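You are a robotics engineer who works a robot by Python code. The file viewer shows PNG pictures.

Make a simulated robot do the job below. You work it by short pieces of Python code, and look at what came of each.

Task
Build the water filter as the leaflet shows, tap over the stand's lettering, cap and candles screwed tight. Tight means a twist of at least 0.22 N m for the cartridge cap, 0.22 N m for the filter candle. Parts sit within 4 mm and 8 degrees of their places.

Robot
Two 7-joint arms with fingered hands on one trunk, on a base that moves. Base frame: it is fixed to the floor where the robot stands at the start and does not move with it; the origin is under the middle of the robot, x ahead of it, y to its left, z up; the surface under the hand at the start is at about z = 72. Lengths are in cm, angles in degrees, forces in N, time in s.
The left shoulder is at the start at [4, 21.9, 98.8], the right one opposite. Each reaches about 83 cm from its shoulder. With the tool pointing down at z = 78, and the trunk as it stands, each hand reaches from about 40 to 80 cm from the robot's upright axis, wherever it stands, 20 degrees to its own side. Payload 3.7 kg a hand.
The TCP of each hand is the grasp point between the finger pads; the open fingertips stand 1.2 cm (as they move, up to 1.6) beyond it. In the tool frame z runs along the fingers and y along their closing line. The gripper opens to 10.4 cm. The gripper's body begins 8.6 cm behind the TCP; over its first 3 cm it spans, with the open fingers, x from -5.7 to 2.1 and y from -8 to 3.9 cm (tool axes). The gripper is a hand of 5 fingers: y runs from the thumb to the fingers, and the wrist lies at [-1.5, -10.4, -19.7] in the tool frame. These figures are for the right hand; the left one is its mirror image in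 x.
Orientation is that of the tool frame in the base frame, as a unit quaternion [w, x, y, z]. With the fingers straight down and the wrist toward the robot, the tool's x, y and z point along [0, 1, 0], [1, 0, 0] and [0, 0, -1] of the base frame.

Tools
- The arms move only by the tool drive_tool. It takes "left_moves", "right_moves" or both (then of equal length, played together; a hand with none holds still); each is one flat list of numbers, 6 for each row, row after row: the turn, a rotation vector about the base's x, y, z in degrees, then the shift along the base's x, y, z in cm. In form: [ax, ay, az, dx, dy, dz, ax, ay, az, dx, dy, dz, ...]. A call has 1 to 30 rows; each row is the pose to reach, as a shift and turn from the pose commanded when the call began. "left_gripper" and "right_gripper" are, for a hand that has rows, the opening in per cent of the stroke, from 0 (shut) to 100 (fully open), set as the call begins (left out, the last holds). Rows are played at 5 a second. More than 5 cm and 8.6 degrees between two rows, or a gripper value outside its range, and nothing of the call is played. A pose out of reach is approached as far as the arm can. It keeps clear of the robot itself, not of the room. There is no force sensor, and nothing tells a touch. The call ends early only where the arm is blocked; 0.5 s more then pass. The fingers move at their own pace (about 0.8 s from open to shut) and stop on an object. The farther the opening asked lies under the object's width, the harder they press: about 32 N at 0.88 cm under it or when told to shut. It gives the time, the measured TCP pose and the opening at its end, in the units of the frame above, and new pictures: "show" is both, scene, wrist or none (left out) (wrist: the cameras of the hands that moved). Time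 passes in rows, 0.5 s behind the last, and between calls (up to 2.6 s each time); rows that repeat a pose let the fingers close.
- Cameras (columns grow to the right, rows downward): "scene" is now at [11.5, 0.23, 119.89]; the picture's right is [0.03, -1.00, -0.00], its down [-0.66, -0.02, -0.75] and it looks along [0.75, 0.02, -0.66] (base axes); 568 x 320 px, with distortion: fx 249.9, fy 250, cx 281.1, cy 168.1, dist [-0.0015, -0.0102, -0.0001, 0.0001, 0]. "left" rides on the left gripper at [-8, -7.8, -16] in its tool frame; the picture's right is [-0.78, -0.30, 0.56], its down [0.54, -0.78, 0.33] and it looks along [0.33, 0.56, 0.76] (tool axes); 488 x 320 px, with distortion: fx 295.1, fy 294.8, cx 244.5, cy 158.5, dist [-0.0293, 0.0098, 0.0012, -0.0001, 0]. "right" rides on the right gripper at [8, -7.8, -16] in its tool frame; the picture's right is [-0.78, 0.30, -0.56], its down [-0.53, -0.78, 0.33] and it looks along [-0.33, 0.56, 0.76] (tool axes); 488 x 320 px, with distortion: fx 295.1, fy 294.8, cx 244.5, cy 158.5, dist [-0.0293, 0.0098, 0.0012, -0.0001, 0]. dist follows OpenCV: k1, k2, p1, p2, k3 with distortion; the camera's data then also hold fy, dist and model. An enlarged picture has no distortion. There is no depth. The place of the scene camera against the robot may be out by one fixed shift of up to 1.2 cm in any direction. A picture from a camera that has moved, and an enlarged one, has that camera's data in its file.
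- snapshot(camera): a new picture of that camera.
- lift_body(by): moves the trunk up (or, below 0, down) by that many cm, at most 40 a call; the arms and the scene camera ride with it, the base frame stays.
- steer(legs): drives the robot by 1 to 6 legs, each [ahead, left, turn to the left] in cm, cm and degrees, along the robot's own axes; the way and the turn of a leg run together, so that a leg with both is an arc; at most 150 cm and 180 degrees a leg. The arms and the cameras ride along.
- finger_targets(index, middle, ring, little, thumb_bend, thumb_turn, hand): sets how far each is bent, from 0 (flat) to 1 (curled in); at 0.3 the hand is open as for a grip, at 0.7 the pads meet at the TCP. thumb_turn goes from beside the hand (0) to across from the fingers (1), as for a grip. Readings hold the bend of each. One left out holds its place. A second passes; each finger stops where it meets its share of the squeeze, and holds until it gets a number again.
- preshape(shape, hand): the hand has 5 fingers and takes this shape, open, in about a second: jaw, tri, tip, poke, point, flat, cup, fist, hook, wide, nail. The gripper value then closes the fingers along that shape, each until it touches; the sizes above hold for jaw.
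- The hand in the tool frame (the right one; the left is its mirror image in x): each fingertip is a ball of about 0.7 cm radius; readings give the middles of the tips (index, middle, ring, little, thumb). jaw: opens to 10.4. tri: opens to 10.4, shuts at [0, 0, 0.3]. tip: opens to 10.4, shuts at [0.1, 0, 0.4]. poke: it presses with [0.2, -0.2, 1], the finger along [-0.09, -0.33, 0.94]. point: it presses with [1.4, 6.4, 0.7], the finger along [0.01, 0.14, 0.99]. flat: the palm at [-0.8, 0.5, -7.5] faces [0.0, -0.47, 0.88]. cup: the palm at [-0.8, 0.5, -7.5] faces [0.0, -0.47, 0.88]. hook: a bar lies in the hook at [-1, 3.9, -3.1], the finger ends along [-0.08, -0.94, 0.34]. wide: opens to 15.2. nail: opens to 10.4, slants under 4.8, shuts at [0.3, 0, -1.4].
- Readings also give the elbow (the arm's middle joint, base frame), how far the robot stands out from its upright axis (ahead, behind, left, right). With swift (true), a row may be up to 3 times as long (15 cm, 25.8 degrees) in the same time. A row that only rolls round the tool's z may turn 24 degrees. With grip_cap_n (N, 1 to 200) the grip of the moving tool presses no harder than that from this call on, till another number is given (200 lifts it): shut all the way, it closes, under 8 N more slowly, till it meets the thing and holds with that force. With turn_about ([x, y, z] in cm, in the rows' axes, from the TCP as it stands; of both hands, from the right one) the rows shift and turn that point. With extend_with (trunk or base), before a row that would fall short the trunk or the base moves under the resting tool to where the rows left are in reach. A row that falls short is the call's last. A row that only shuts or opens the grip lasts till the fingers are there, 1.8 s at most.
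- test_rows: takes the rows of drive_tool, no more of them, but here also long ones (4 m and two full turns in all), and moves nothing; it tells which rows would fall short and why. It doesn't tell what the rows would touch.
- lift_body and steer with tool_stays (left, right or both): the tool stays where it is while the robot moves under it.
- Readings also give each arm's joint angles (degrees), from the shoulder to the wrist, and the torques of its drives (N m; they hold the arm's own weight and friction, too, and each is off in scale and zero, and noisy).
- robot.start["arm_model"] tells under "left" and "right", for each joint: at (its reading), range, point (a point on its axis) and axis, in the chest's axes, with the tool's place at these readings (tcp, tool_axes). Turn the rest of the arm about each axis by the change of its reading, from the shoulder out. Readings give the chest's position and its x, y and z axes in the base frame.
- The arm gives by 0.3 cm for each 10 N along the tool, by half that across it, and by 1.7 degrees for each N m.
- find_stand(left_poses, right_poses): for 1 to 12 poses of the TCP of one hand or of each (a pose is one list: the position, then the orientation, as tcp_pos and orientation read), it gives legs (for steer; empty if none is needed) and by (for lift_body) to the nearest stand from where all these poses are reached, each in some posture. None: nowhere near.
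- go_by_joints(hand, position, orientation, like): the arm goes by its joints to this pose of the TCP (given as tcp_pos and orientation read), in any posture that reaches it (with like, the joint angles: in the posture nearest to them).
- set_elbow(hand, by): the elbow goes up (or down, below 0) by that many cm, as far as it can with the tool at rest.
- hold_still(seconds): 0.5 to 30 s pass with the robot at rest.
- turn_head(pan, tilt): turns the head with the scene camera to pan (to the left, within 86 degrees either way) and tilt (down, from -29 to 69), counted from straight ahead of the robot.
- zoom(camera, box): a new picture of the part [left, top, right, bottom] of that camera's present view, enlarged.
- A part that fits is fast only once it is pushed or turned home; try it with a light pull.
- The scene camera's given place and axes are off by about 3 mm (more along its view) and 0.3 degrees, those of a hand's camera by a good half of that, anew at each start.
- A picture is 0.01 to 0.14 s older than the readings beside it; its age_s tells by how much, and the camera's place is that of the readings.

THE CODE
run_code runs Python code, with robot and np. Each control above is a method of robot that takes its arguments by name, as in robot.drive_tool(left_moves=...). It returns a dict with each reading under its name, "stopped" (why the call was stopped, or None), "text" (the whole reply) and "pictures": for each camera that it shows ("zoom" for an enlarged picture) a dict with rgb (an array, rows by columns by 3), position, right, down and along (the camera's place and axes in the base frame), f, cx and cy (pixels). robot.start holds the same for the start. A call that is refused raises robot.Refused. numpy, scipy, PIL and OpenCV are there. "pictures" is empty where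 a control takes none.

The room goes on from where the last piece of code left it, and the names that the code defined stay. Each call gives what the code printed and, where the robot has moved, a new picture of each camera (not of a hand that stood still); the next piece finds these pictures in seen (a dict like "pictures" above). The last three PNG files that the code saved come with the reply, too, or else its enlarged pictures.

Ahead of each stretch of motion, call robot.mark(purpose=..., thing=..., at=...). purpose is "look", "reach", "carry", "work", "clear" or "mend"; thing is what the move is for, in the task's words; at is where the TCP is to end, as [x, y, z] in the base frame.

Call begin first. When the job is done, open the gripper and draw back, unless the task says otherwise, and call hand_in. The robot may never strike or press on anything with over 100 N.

Request:
begin()

```text
The code runs in /workdir/runs/start0.
t: 0.0
left_tcp_pos: [50.38, 17.92, 105.77]
left_orientation: [0.0, 0.707, 0.707, -0.002]
left_gripper_width: 10.38
left_shape: jaw
left_bend: [0.3, 0.3, 0.3, 0.3, 0.3, 0.97]
left_fingertips: [[-0.56, 5.78, 0.31], [1.1, 5.96, 0.39], [2.79, 5.98, -0.05], [4.33, 5.69, -1.94], [-0.01, -5.87, 0.18]]
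left_joint angles: [99.0, 32.8, -48.3, 93.5, 66.1, -114.8, 46.7]
left_joint torques: [12.91, -0.58, 3.07, 0.09, -0.32, 0.68, 0.03]
left_elbow: [30.71, 37.53, 104.48]
right_tcp_pos: [43.61, -27.29, 104.7]
right_orientation: [-0.001, 0.707, 0.707, 0.0]
right_gripper_width: 10.38
right_shape: jaw
right_bend: [0.3, 0.3, 0.3, 0.3, 0.3, 0.97]
right_fingertips: [[0.6, 5.81, 0.33], [-1.13, 5.76, 0.37], [-2.84, 5.93, 0.01], [-4.39, 5.71, -1.88], [-0.07, -5.97, 0.16]]
right_joint angles: [97.1, 52.5, -44.0, 107.5, -101.8, 115.1, -134.9]
right_joint torques: [11.37, -1.21, 4.73, -0.87, -0.37, -0.53, -0.01]
right_elbow: [24.2, -46.38, 102.65]
trunk travel left (down, up): [-22.5, 24.6]
robot x, y, heading: [-0.1, 0.42, 0.1]
stands out: [58.0, 42.8, 45.7, 54.2]
chest position: [0.21, -0.05, 98.78]
chest axes: [[1.0, 0.0, -0.0015], [0.0, 1.0, 0.0005], [0.0015, -0.0005, 1.0]]
head pan, tilt: [1.8, 41.2]
at 0 s; pictures: scene, right, left
```

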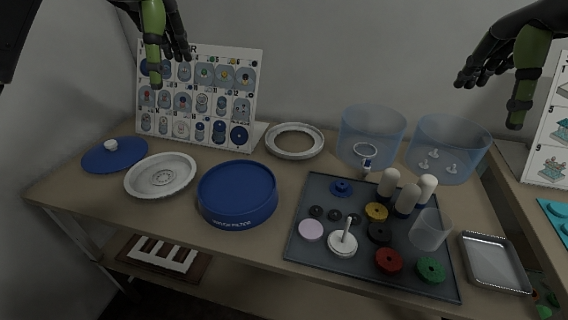

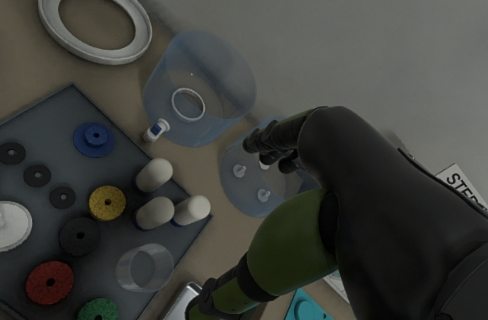

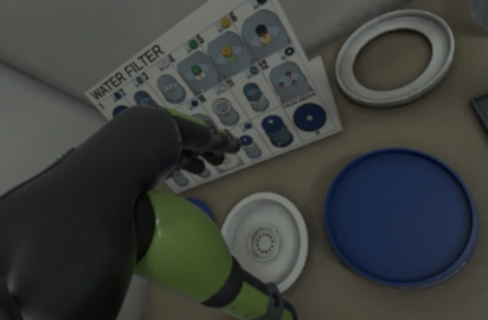

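```python
from PIL import Image
import cv2
def save(p,name,scale=1):
    im=Image.fromarray(p['rgb'] if isinstance(p,dict) else p)
    if scale!=1: im=im.resize((int(im.width*scale),int(im.height*scale)),Image.LANCZOS)
    im.save(name)
r=robot.zoom(camera='scene',box=[128,35,272,160]); print(r['text']); z=r['pictures']['zoom']; print(z['rgb'].shape, {k:v for k,v in z.items() if k!='rgb'})
save(z,'a.png',2)
print(robot.start.keys())
print(robot.start['arm_model'])
```

```text
2.54 times; it has an f, cx and cy of its own
(319, 568, 3) {'position': array([ 11.5 ,   0.23, 119.89]), 'right': array([ 3.120e-02, -9.995e-01, -6.000e-04]), 'down': array([-0.6599, -0.0202, -0.7511]), 'along': array([ 0.7507,  0.0238, -0.6602]), 'f': 634.7, 'cx': 491.0, 'cy': 339.6, 'age_s': 0.025}
dict_keys(['stopped', 'text', 't', 'left_tcp_pos', 'left_orientation', 'left_gripper_width', 'left_shape', 'left_bend', 'left_fingertips', 'left_joint angles', 'left_joint torques', 'left_elbow', 'right_tcp_pos', 'right_orientation', 'right_gripper_width', 'right_shape', 'right_bend', 'right_fingertips', 'right_joint angles', 'right_joint torques', 'right_elbow', 'trunk travel left (down, up)', 'robot x, y, heading', 'stands out', 'chest position', 'chest axes', 'head pan, tilt', 'pictures', 'arm_model'])
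{'left': {'at': [99.03, 32.8, -48.31, 93.5, 66.05, -114.84, 46.71], 'range': [[-66.0, 170.0], [-23.0, 147.0], [-147.0, 147.0], [2.0, 144.0], [-164.0, 164.0], [-115.0, 115.0], [-172.0, 172.0]], 'point': [[3.85, 15.11, 0.06], [3.85, 21.96, 0.05], [11.75, 27.12, 1.32], [30.77, 37.89, 5.71], [34.74, 32.72, 12.73], [39.57, 19.6, 26.9], [42.89, 19.59, 22.51]], 'axis': [[0.0, -1.0, 0.0005], [-0.1584, 0.0005, 0.9874], [-0.83, -0.5418, -0.1329], [0.474, -0.5594, -0.68], [-0.2429, 0.6593, -0.7116], [-0.5811, -0.6863, -0.4375], [-0.6028, 0.0019, 0.7979]], 'slides': [False, False, False, False, False, False, False], 'tcp': [50.04, 18.05, 7.19], 'tool_axes': [[0.0005, 1.0, -0.002], [1.0, -0.0005, 0.0013], [0.0013, -0.002, -1.0]]}, 'right': {'at': [97.08, 52.46, -44.02, 107.49, -101.83, 115.05, -134.87], 'range': [[-66.0, 170.0], [-23.0, 147.0], [-147.0, 147.0], [2.0, 144.0], [-164.0, 164.0], [-115.0, 115.0], [-172.0, 172.0]], 'point': [[3.85, -15.01, 0.07], [3.85, -21.86, 0.08], [9.6, -29.41, 0.8], [23.94, -46.17, 4.06], [27.75, -41.41, 11.45], [32.81, -28.61, 25.85], [36.13, -28.62, 21.46]], 'axis': [[0.0, -1.0, 0.0005], [0.1248, -0.0005, -0.9922], [0.6045, -0.7929, 0.0764], [-0.6525, -0.4378, 0.6186], [0.2542, 0.6426, 0.7229], [-0.565, 0.7053, -0.4283], [0.6035, -0.0007, -0.7974]], 'slides': [False, False, False, False, False, False, False], 'tcp': [43.3, -27.13, 6.14], 'tool_axes': [[0.0001, 1.0, -0.0008], [1.0, -0.0001, 0.0021], [0.0021, -0.0008, -1.0]]}}
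at 0 s; pictures: a.png
```

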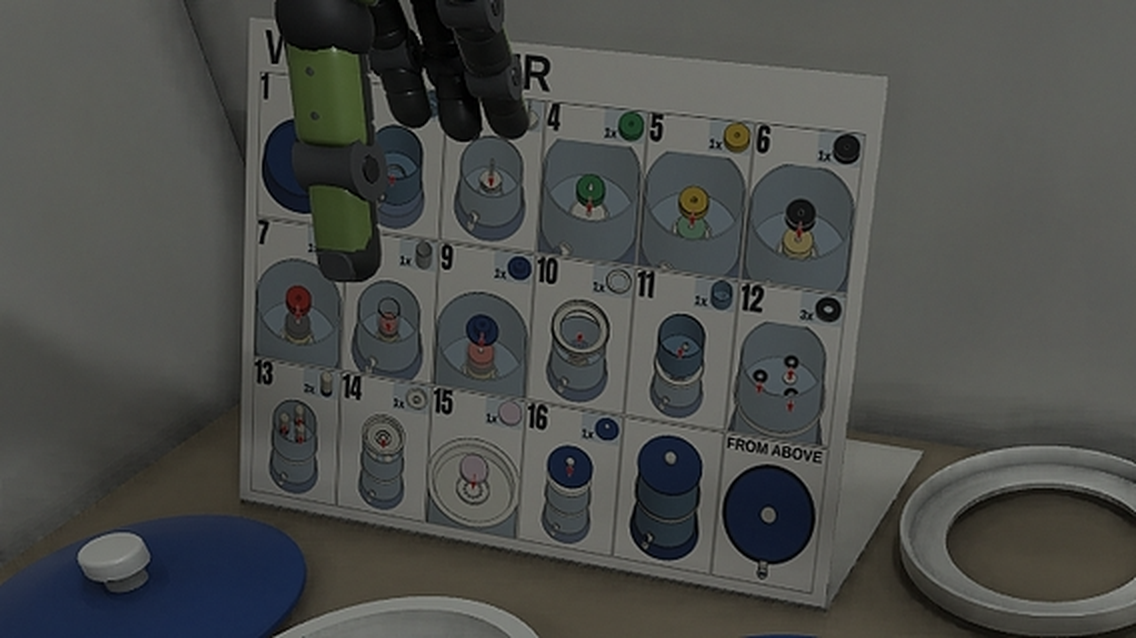

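```python
def zm(cam,box,name=None,scale=2,gain=1.0):
    r=robot.zoom(camera=cam,box=box); z=r['pictures']['zoom']
    if name:
        a=np.clip(z['rgb'].astype(float)*gain,0,255).astype(np.uint8)
        save(a,name,scale)
    return z
zm('scene',[135,48,215,93],'a.png',2.5,1.8)
zm('scene',[190,52,270,97],'b.png',2.5,1.8)
zm('scene',[133,80,213,125],'c.png',2.5,1.8)
```

```text
at 0 s; pictures: a.png, b.png, c.png
```

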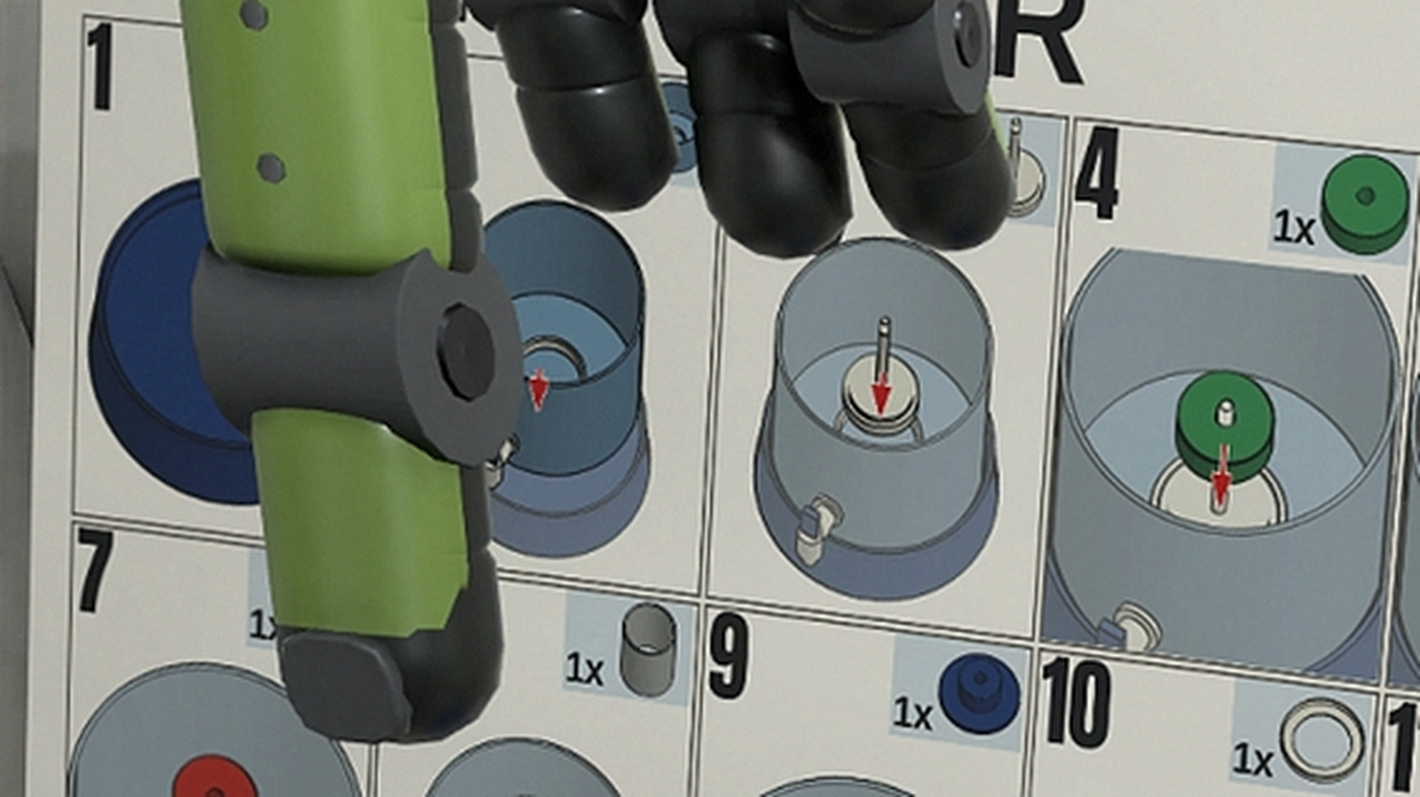

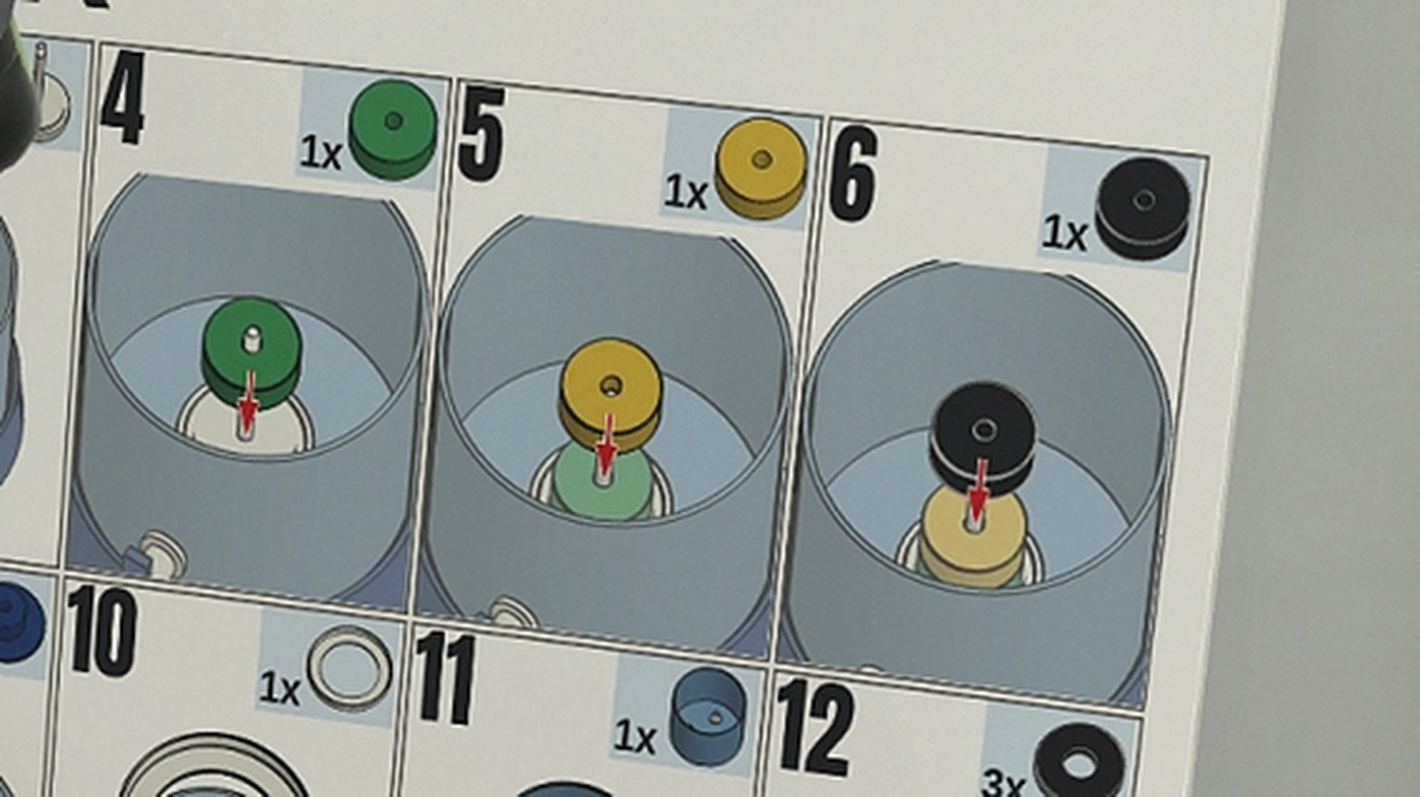

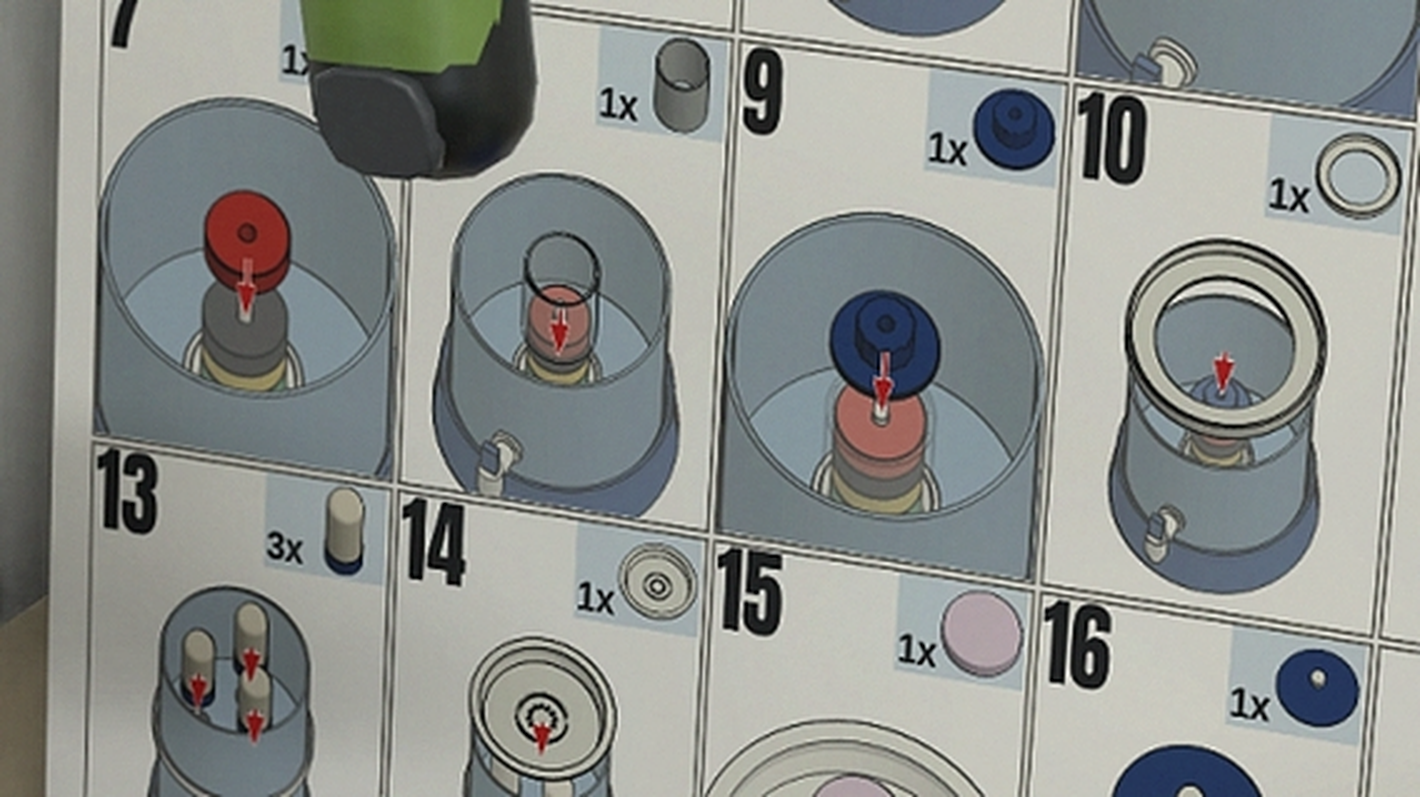

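```python
zm('scene',[190,85,270,130],'a.png',2.5,1.8)
zm('scene',[130,105,210,150],'b.png',2.5,1.8)
zm('scene',[185,110,265,155],'c.png',2.5,1.8)
```

```text
at 0 s; pictures: a.png, b.png, c.png
```

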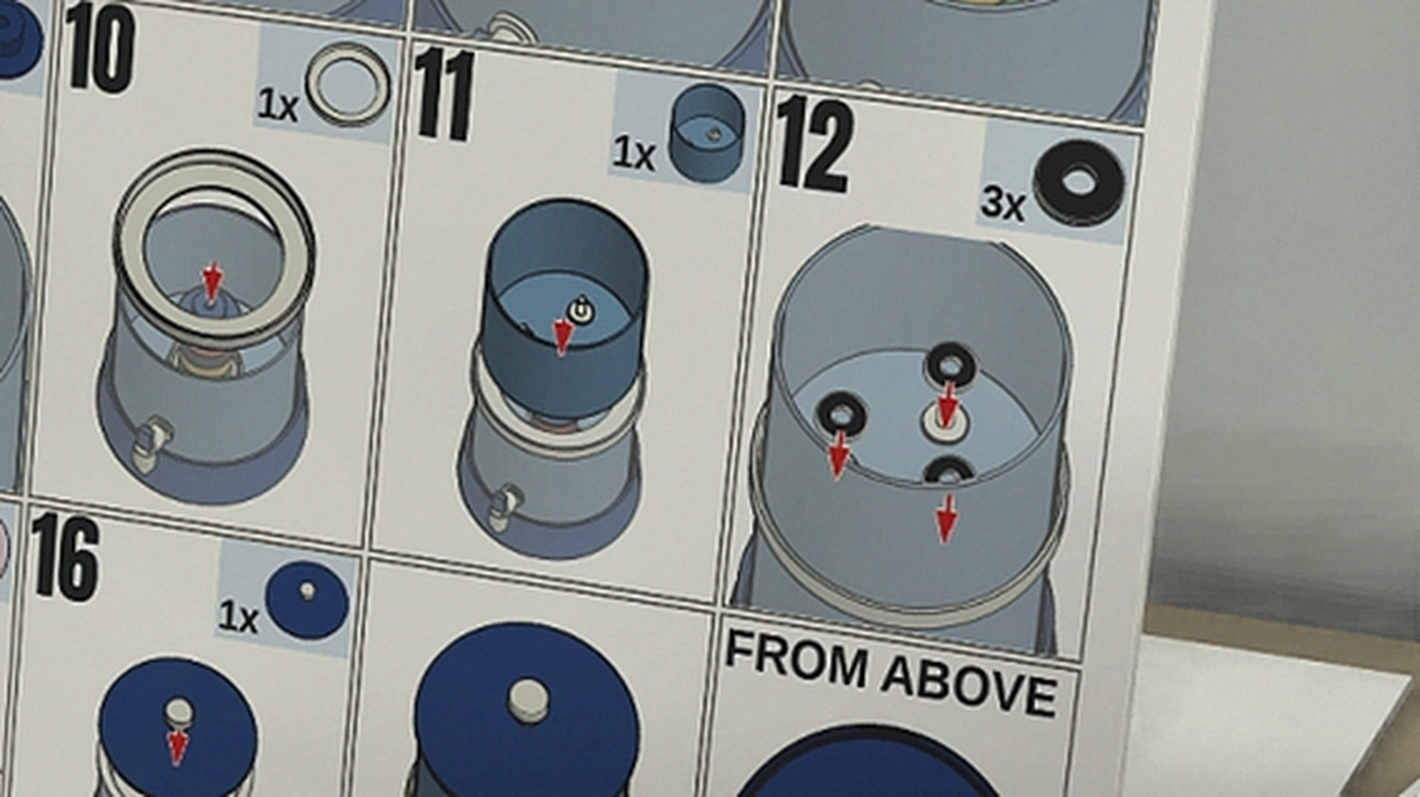

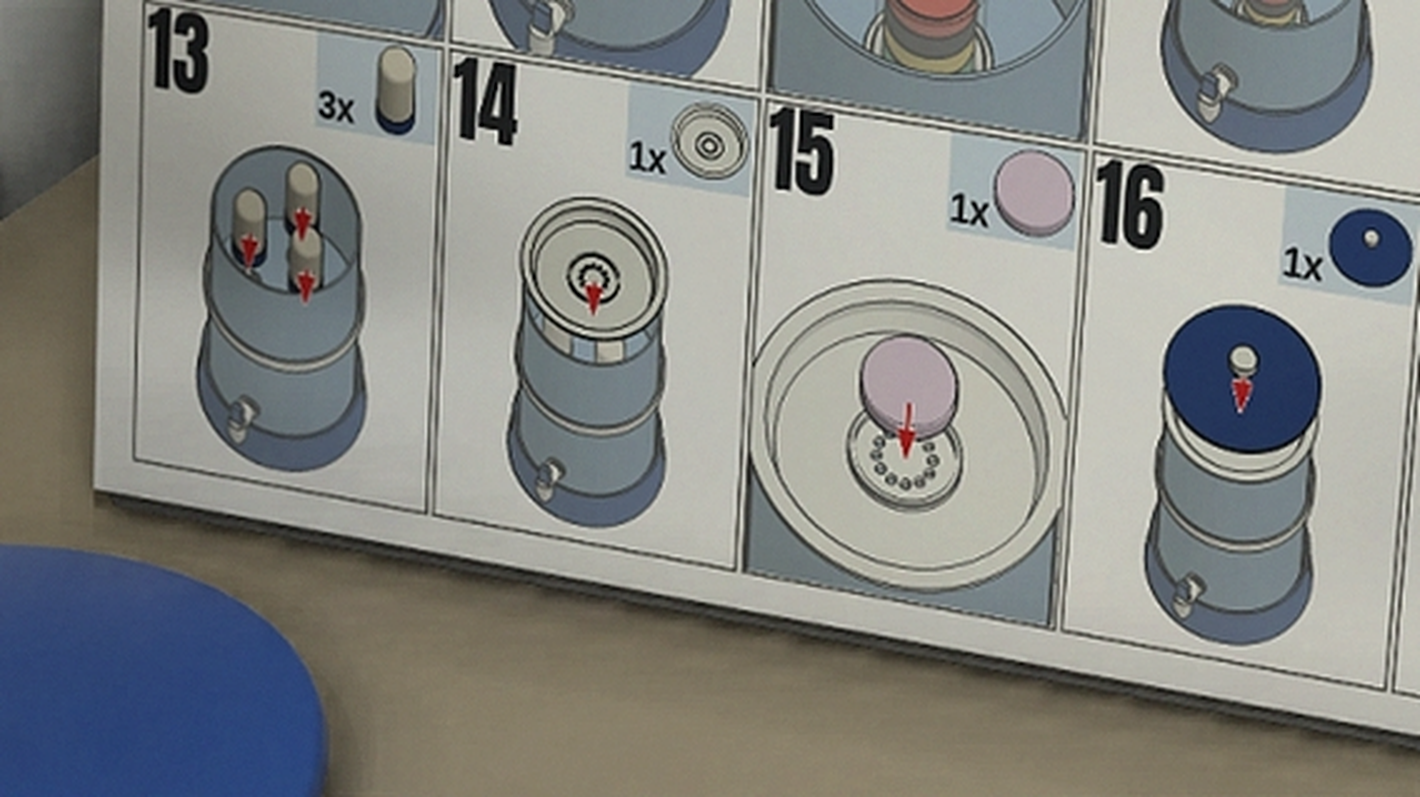

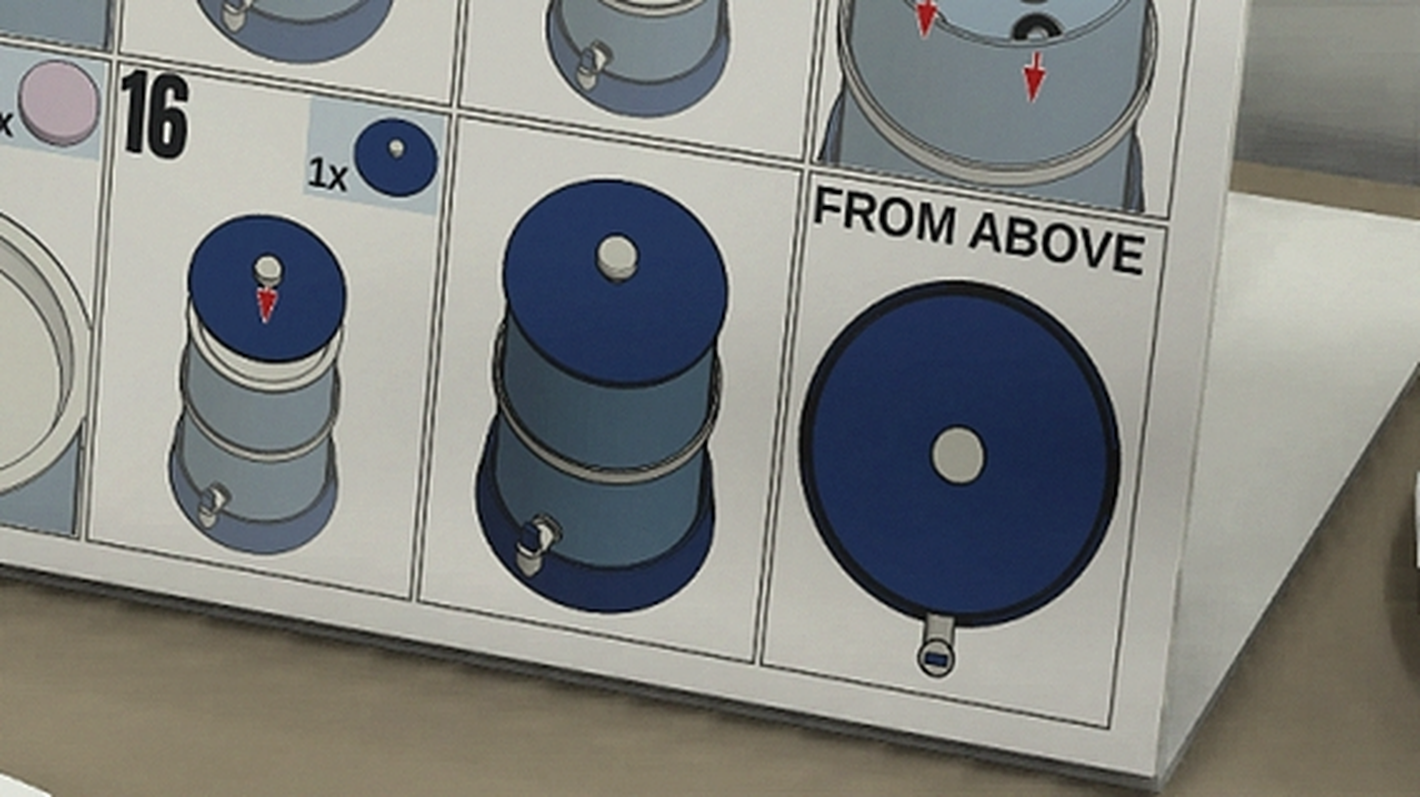

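```python
zm('scene',[270,160,470,310],'a.png',2.5,1.8)
zm('scene',[320,95,500,200],'b.png',2.5,1.8)
zm('scene',[70,115,330,245],'c.png',2.5,1.8)
```

```text
at 0 s; pictures: a.png, b.png, c.png
```

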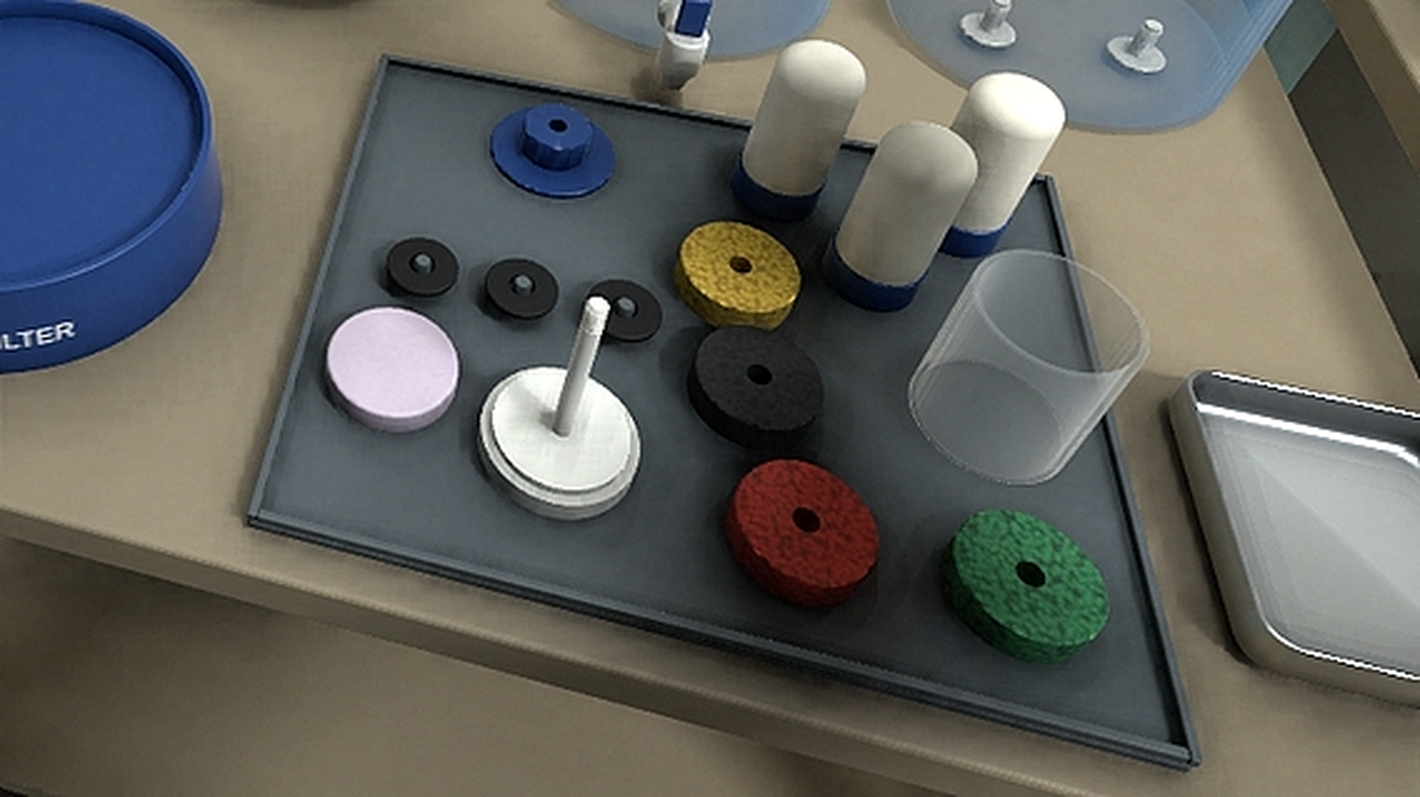

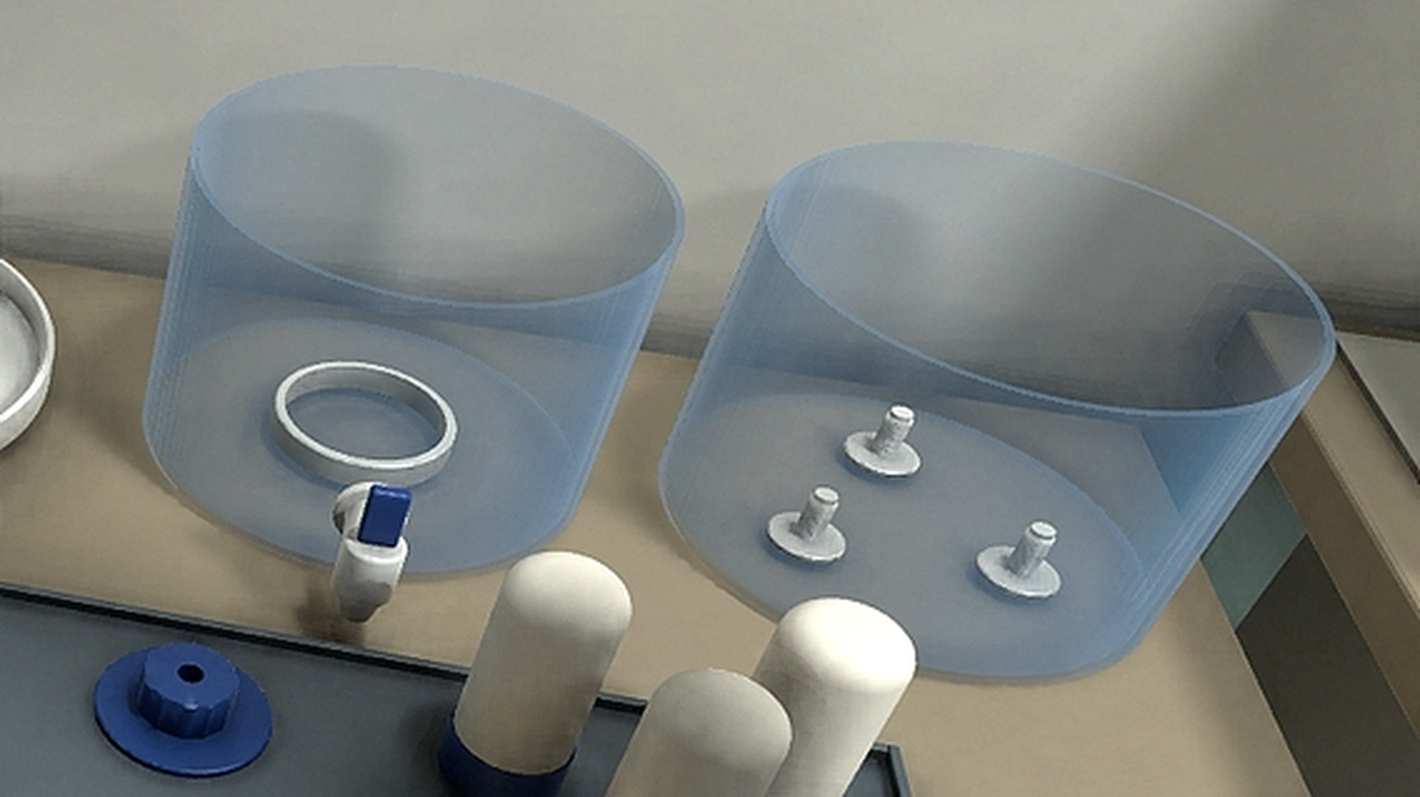

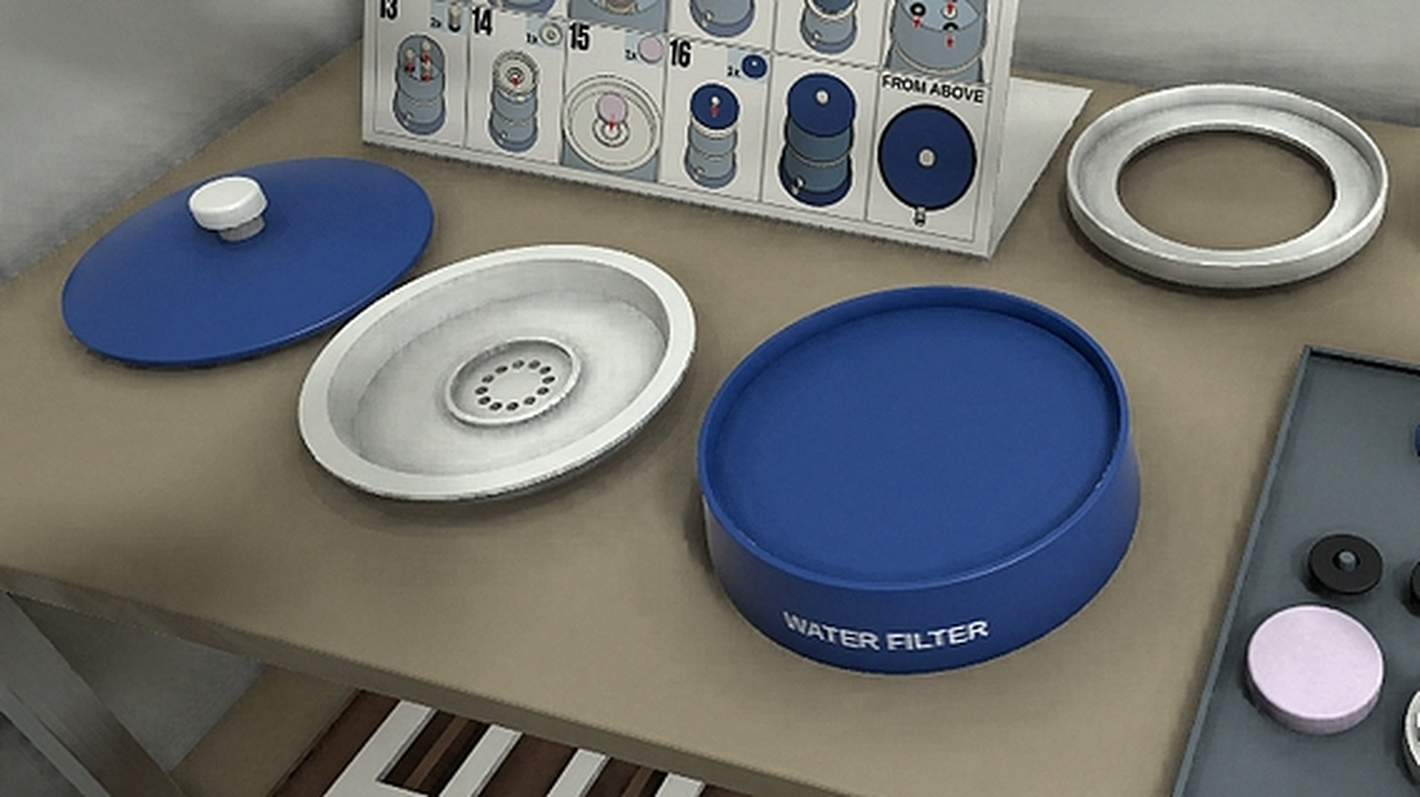

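```python
import time
for c in ['scene','left','right']:
    p=robot.start['pictures'][c]; print(c,{k:v for k,v in p.items() if k!='rgb'})
zm('right',[0,80,244,320],'a.png',3,1.8)
zm('right',[110,20,330,230],'b.png',3,1.8)
zm('left',[200,0,488,320],'c.png',3,1.8)
```

```text
scene {'position': array([ 11.5 ,   0.23, 119.89]), 'right': array([ 3.120e-02, -9.995e-01, -6.000e-04]), 'down': array([-0.6599, -0.0202, -0.7511]), 'along': array([ 0.7507,  0.0238, -0.6602]), 'f': 249.9, 'cx': 281.1, 'cy': 168.1, 'fy': 250.0, 'dist': array([-0.0015, -0.0102, -0.0001,  0.0001,  0.    ]), 'model': 'radial', 'age_s': 0.025}
left {'position': array([ 42.83,  10.03, 121.76]), 'right': array([-0.2979, -0.7766, -0.5551]), 'down': array([-0.7771,  0.535 , -0.3314]), 'along': array([ 0.5543,  0.3327, -0.7629]), 'f': 295.1, 'cx': 244.5, 'cy': 158.5, 'fy': 294.8, 'dist': array([-0.0293,  0.0098,  0.0012, -0.0001,  0.    ]), 'model': 'radial', 'age_s': 0.043}
right {'position': array([ 35.94, -19.31, 120.85]), 'right': array([ 0.2976, -0.7761,  0.556 ]), 'down': array([-0.7773, -0.5351, -0.3308]), 'along': array([ 0.5543, -0.3337, -0.7625]), 'f': 295.1, 'cx': 244.5, 'cy': 158.5, 'fy': 294.8, 'dist': array([-0.0293,  0.0098,  0.0012, -0.0001,  0.    ]), 'model': 'radial', 'age_s': 0.042}
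at 0 s; pictures: a.png, b.png, c.png
```

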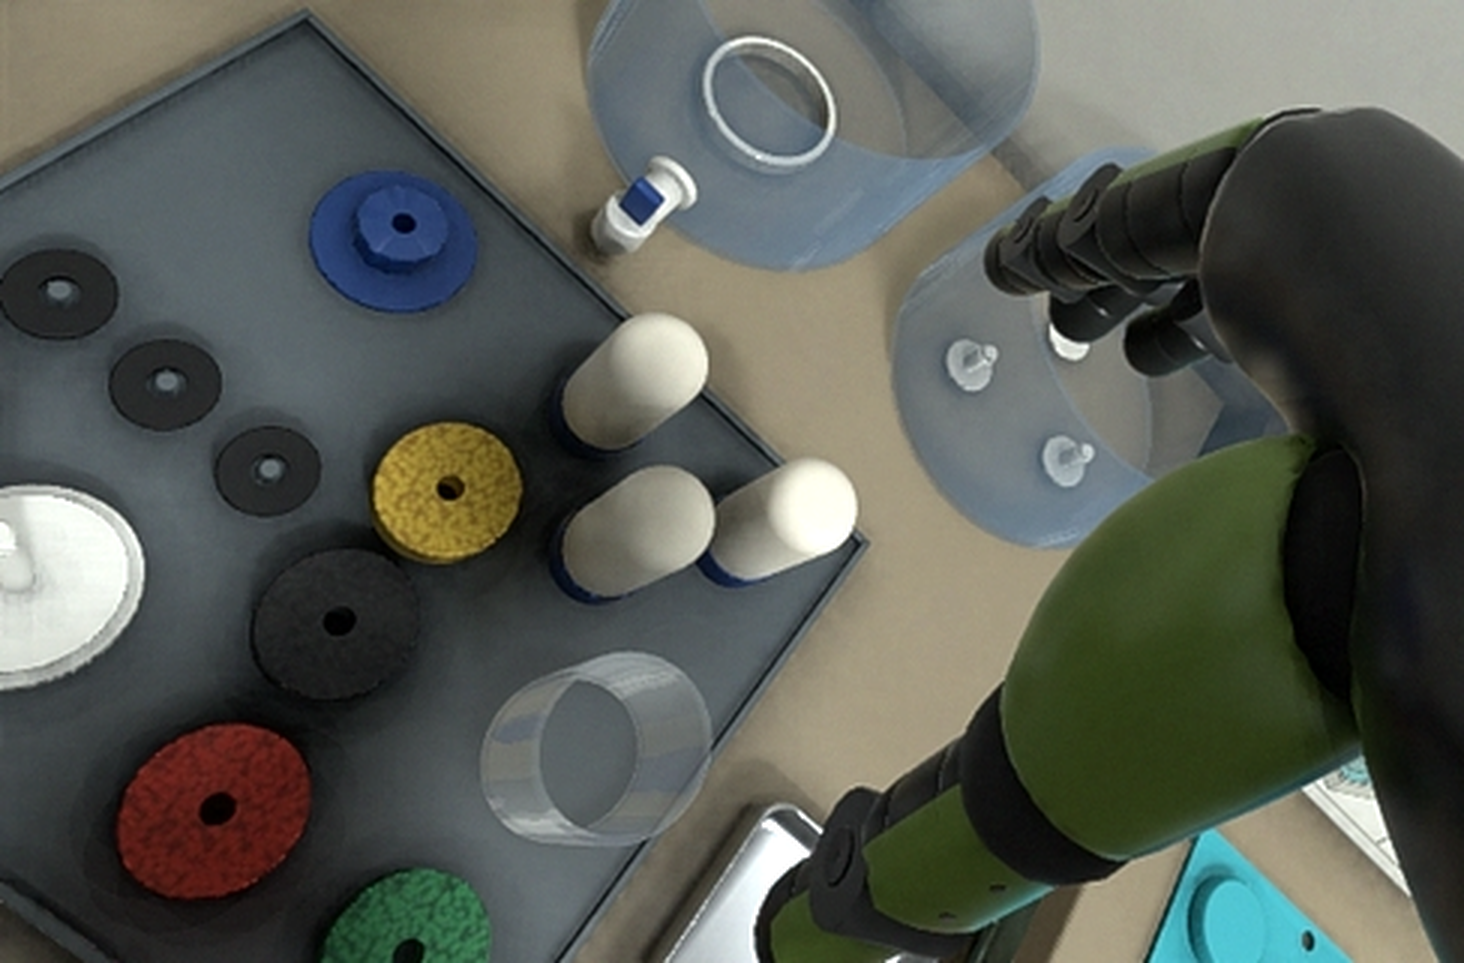

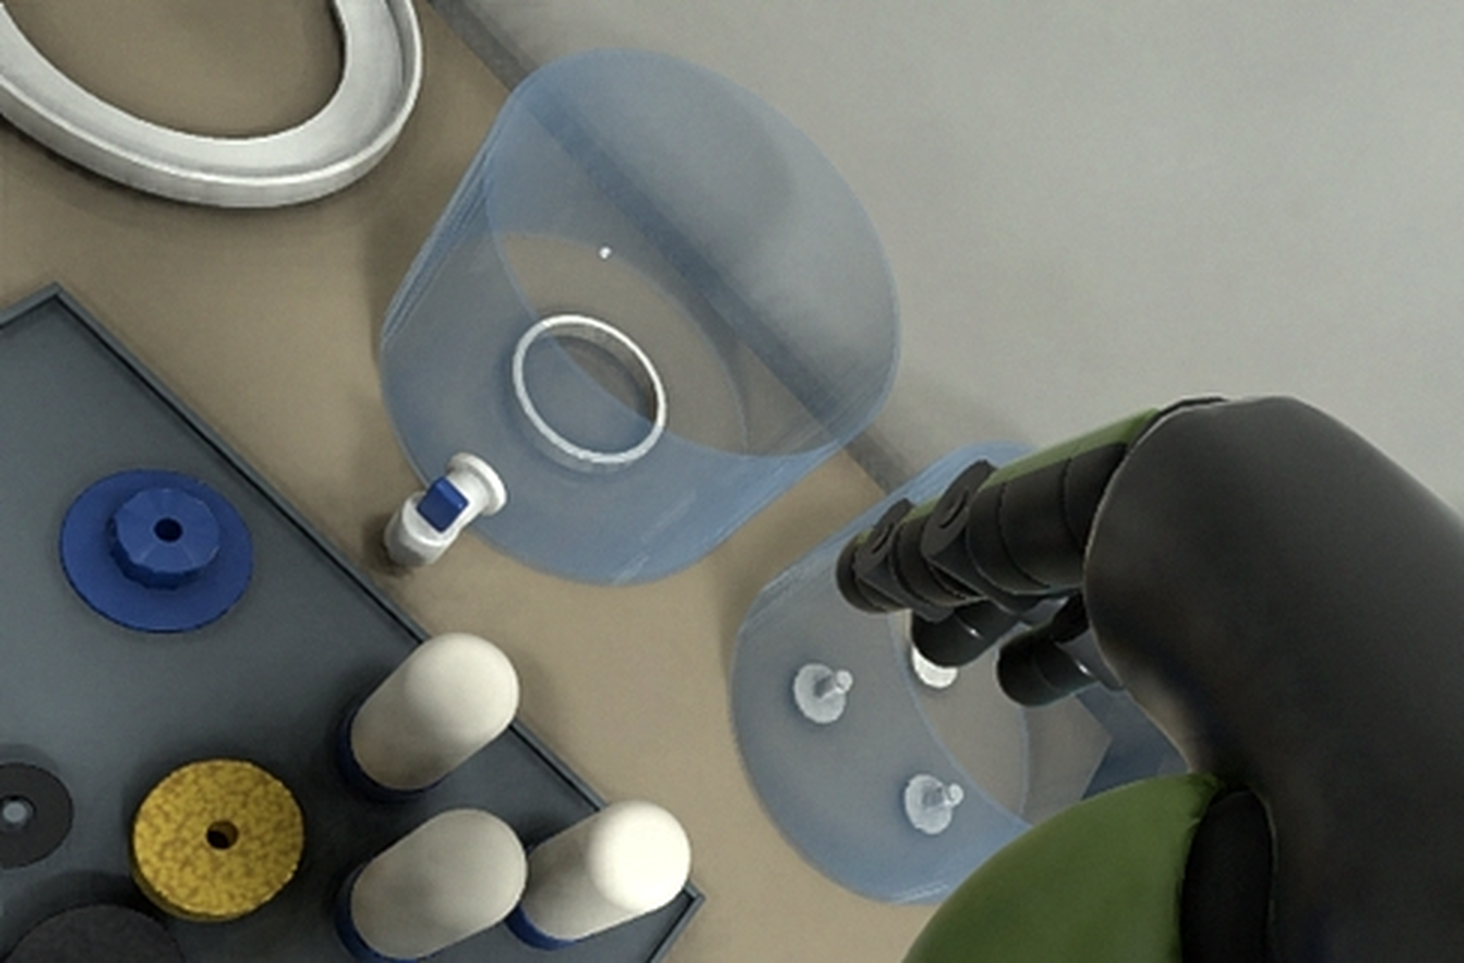

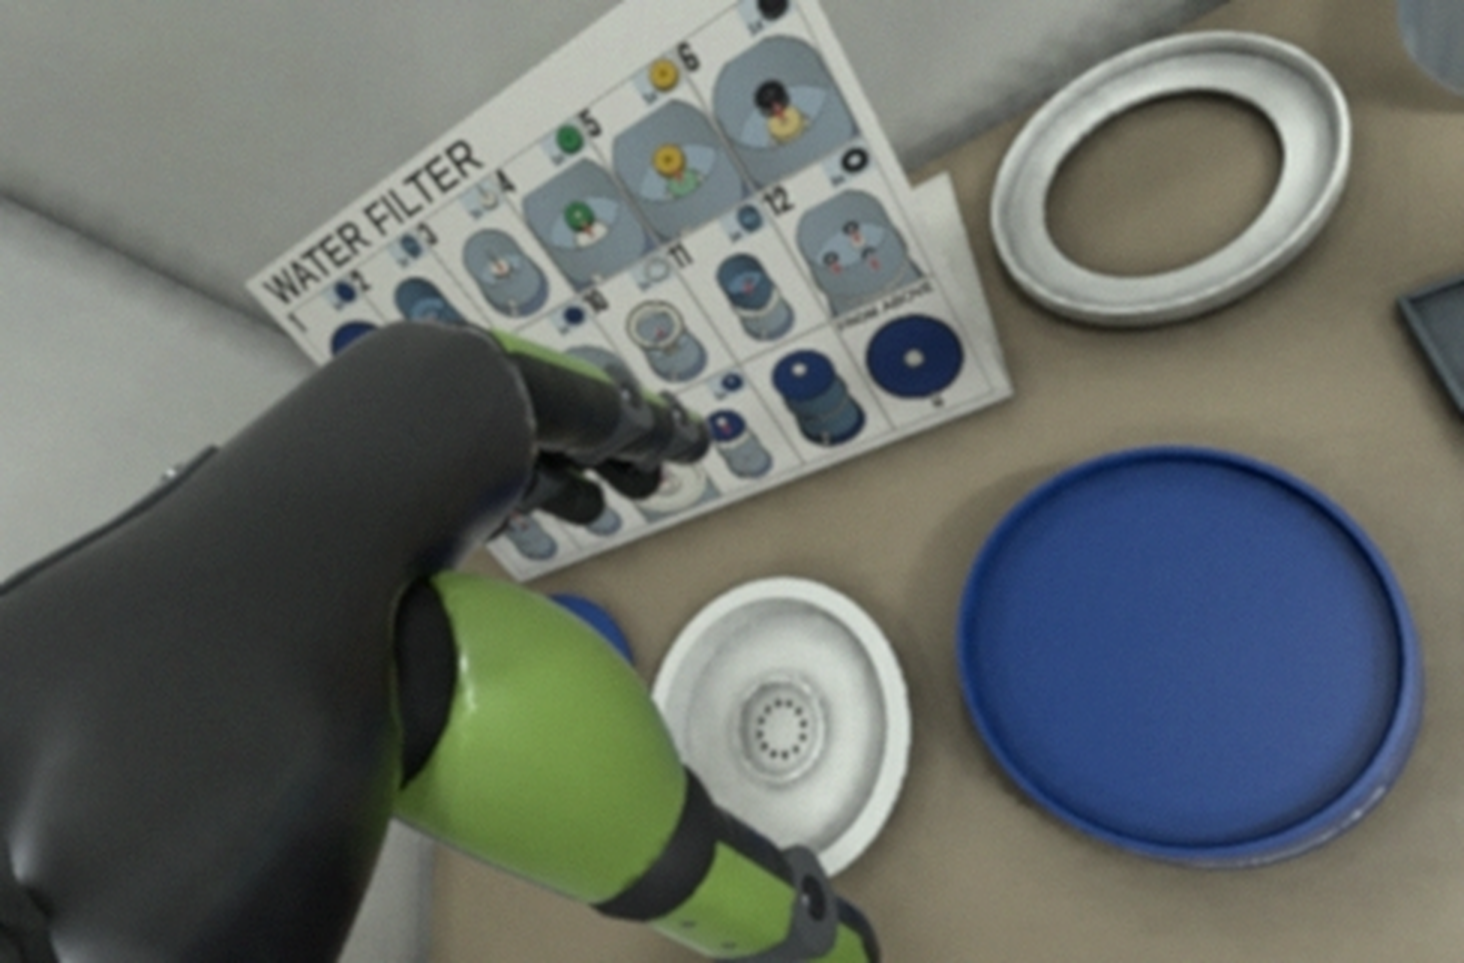

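```python
lib = r'''
import numpy as np, cv2
from PIL import Image, ImageDraw
from scipy.spatial.transform import Rotation as Rot, Slerp
from scipy.optimize import least_squares
from scipy.ndimage import map_coordinates, gaussian_filter
def ray(z,u,v,s=1):
    u=(u+0.5)/s-0.5; v=(v+0.5)/s-0.5
    x=(u-z['cx'])/z['f']; y=(v-z['cy'])/z.get('fy',z['f'])
    if 'dist' in z:
        p=cv2.undistortPoints(np.array([[[x,y]]],float),np.eye(3),np.array(z['dist'],float)); x,y=p[0,0]
    d=z['along']+x*z['right']+y*z['down']
    return np.array(z['position'],float), d/np.linalg.norm(d)
def onz(z,u,v,h,s=1):
    o,d=ray(z,u,v,s); return o+d*(h-o[2])/d[2]
def tri(*rays):
    A=np.zeros((3,3));b=np.zeros(3)
    for o,d in rays:
        M=np.eye(3)-np.outer(d,d);A+=M;b+=M@o
    p=np.linalg.solve(A,b)
    return p,[float(np.linalg.norm(np.cross(p-o,d))) for o,d in rays]
def proj(z,P,s=1):
    P=np.atleast_2d(P)-z['position']
    Z=P@z['along'];x=P@z['right']/Z;y=P@z['down']/Z
    if 'dist' in z:
        k1,k2,p1,p2,k3=z['dist'];r2=x*x+y*y;k=1+k1*r2+k2*r2**2+k3*r2**3
        x,y=x*k+2*p1*x*y+p2*(r2+2*x*x),y*k+p1*(r2+2*y*y)+2*p2*x*y
    return (np.stack([x*z['f']+z['cx'],y*z.get('fy',z['f'])+z['cy']],1)+0.5)*s-0.5
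def circ(c,r,n=None,N=120,a0=0,a1=360):
    a=np.radians(np.linspace(a0,a1,N))
    if n is None: e1=np.array([1.,0,0]);e2=np.array([0,1.,0])
    else:
        n=np.array(n,float);n/=np.linalg.norm(n);e1=np.cross([0,1.,0],n);e1/=np.linalg.norm(e1);e2=np.cross(n,e1)
    return np.array(c,float)+r*(np.outer(np.cos(a),e1)+np.outer(np.sin(a),e2))
def show(z,name,s=2.5,gain=1.8,curves=(),pts=(),gamma=1.0,grid=0):
    a=np.clip(255*(z['rgb']/255.)**gamma*gain,0,255).astype(np.uint8)
    im=Image.fromarray(a); im=im.resize((int(round(im.width*s)),int(round(im.height*s))),Image.LANCZOS)
    d=ImageDraw.Draw(im); cols=['red','yellow','lime','cyan','magenta','orange']
    for i,c in enumerate(curves):
        q=proj(z,c,s)
        for p in q: d.ellipse([p[0]-1,p[1]-1,p[0]+1,p[1]+1],fill=cols[i%6])
    for i,p in enumerate(pts):
        q=proj(z,p,s)[0]; d.line([q[0]-7,q[1],q[0]+7,q[1]],fill=cols[i%6]); d.line([q[0],q[1]-7,q[0],q[1]+7],fill=cols[i%6])
    if name: im.save(name)
    return im
'''
open('lib.py','w').write(lib); exec(lib)
def Z(cam,box): return robot.zoom(camera=cam,box=[float(b) for b in box])['pictures']['zoom']
s1=Z('scene',[270,160,470,310]); s2=Z('scene',[320,95,500,200]); s3=Z('scene',[70,115,330,245])
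r1=Z('right',[0,80,244,320]); r2=Z('right',[110,20,330,230]); l1=Z('left',[200,0,488,320])
pairs={'cap':((557,125),(404,222)),'yel':((741,264),(450,487)),'blk':((759,374),(339,621)),'red':((806,519),(217,808)),'grn':((1031,573),(408,953)),
'w1':((422,260),(59,289)),'w2':((523,281),(166,380)),'w3':((625,304),(270,468)),'c1':((384,56),(307,10)),'c2':((1052,175),(868,541))}
np.set_printoptions(precision=2,suppress=True,linewidth=160)
for k,(a,b) in pairs.items(): print(k,tri(ray(s1,*a,2.5),ray(r1,*b,3)))
print('stud',tri(ray(s2,825,493,2.5),ray(r2,843,680,3)),tri(ray(s2,1042,528,2.5),ray(r2,954,794,3)))
print('strainer',tri(ray(s3,515,385,2.5),ray(l1,781,728,3)))
print('leafl corner',tri(ray(s3,991,256,2.5),ray(l1,1013,395,3)),tri(ray(s3,1092,89,2.5),ray(l1,948,172,3)))
print('tray corner',tri(ray(s3,1308,346,2.5),ray(l1,1397,296,3)),tri(ray(r1,307,10,3),ray(l1,1397,296,3)))
```

```text
cap (array([ 57.71, -14.29,  74.02]), [0.36218931985364433, 0.36218931985363906])
yel (array([ 49.41, -21.22,  73.86]), [0.35895836085408633, 0.35895836085407656])
blk (array([ 43.61, -20.51,  73.88]), [0.3936014397735679, 0.3936014397735669])
red (array([ 37.18, -20.55,  73.96]), [0.3905932026116038, 0.39059320261160163])
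grn (array([ 35.36, -28.08,  73.96]), [0.35854964934102074, 0.35854964934103356])
w1 (array([49.32, -7.1 , 73.64]), [0.3818846272888657, 0.3818846272888805])
w2 (array([ 48.22, -11.44,  73.74]), [0.36818086158160823, 0.36818086158161667])
w3 (array([ 47.2 , -15.75,  73.61]), [0.3919156606605256, 0.39191566066053235])
c1 (array([64.45, -6.22, 72.33]), [0.3108492745466995, 0.31084927454669703])
c2 (array([ 56.34, -38.22,  72.83]), [0.34102320655262297, 0.34102320655265])
stud (array([ 68.09, -40.03,  74.21]), [0.42044233279718507, 0.42044233279717314]) (array([ 66.15, -47.19,  74.35]), [0.4189170894155035, 0.41891708941550265])
strainer (array([59.75, 33.69, 73.19]), [0.13573465387314002, 0.1357346538731571])
leafl corner (array([70.9 , 11.23, 73.23]), [0.06873957889234514, 0.06873957889233699]) (array([88.89,  6.67, 73.26]), [0.19491860558922472, 0.19491860558923566])
tray corner (array([63.63, -6.14, 73.57]), [0.22006324631813481, 0.2200632463181455]) (array([64.  , -6.61, 72.79]), [0.06413779825917247, 0.06413779825916487])
at 0 s; pictures: 018_zoom.png, 019_zoom.png, 020_zoom.png
```

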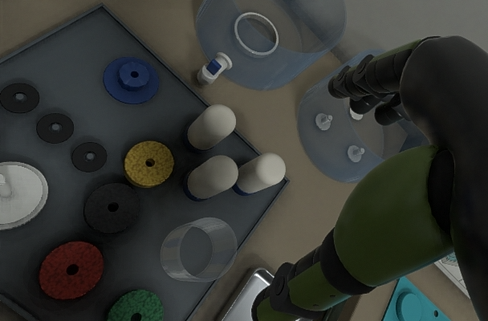

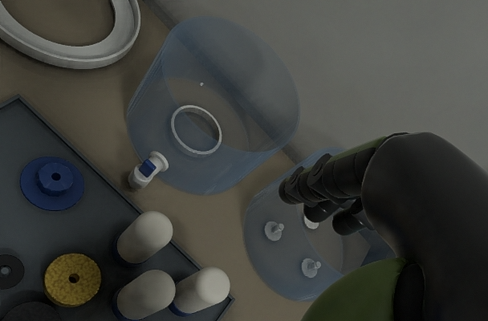

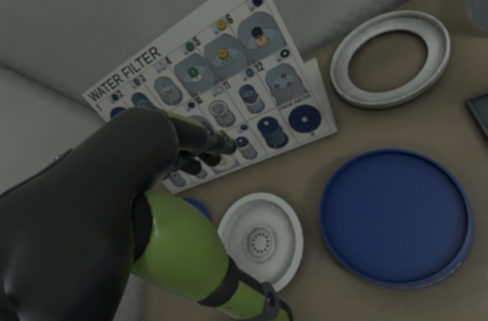

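```python
S={}
S['lt']=Z('scene',[300,98,450,182]); S['ut']=Z('scene',[372,108,522,192]); S['st']=Z('scene',[165,152,315,236]); S['rg']=Z('scene',[248,114,343,167])
S['ds']=Z('scene',[112,147,212,203]); S['lid']=Z('scene',[70,128,165,181])
show(S['st'],'a.png'); show(S['rg'],'b.png'); show(S['ds'],'c.png')
```

```text
at 0 s; pictures: a.png, b.png, c.png
```

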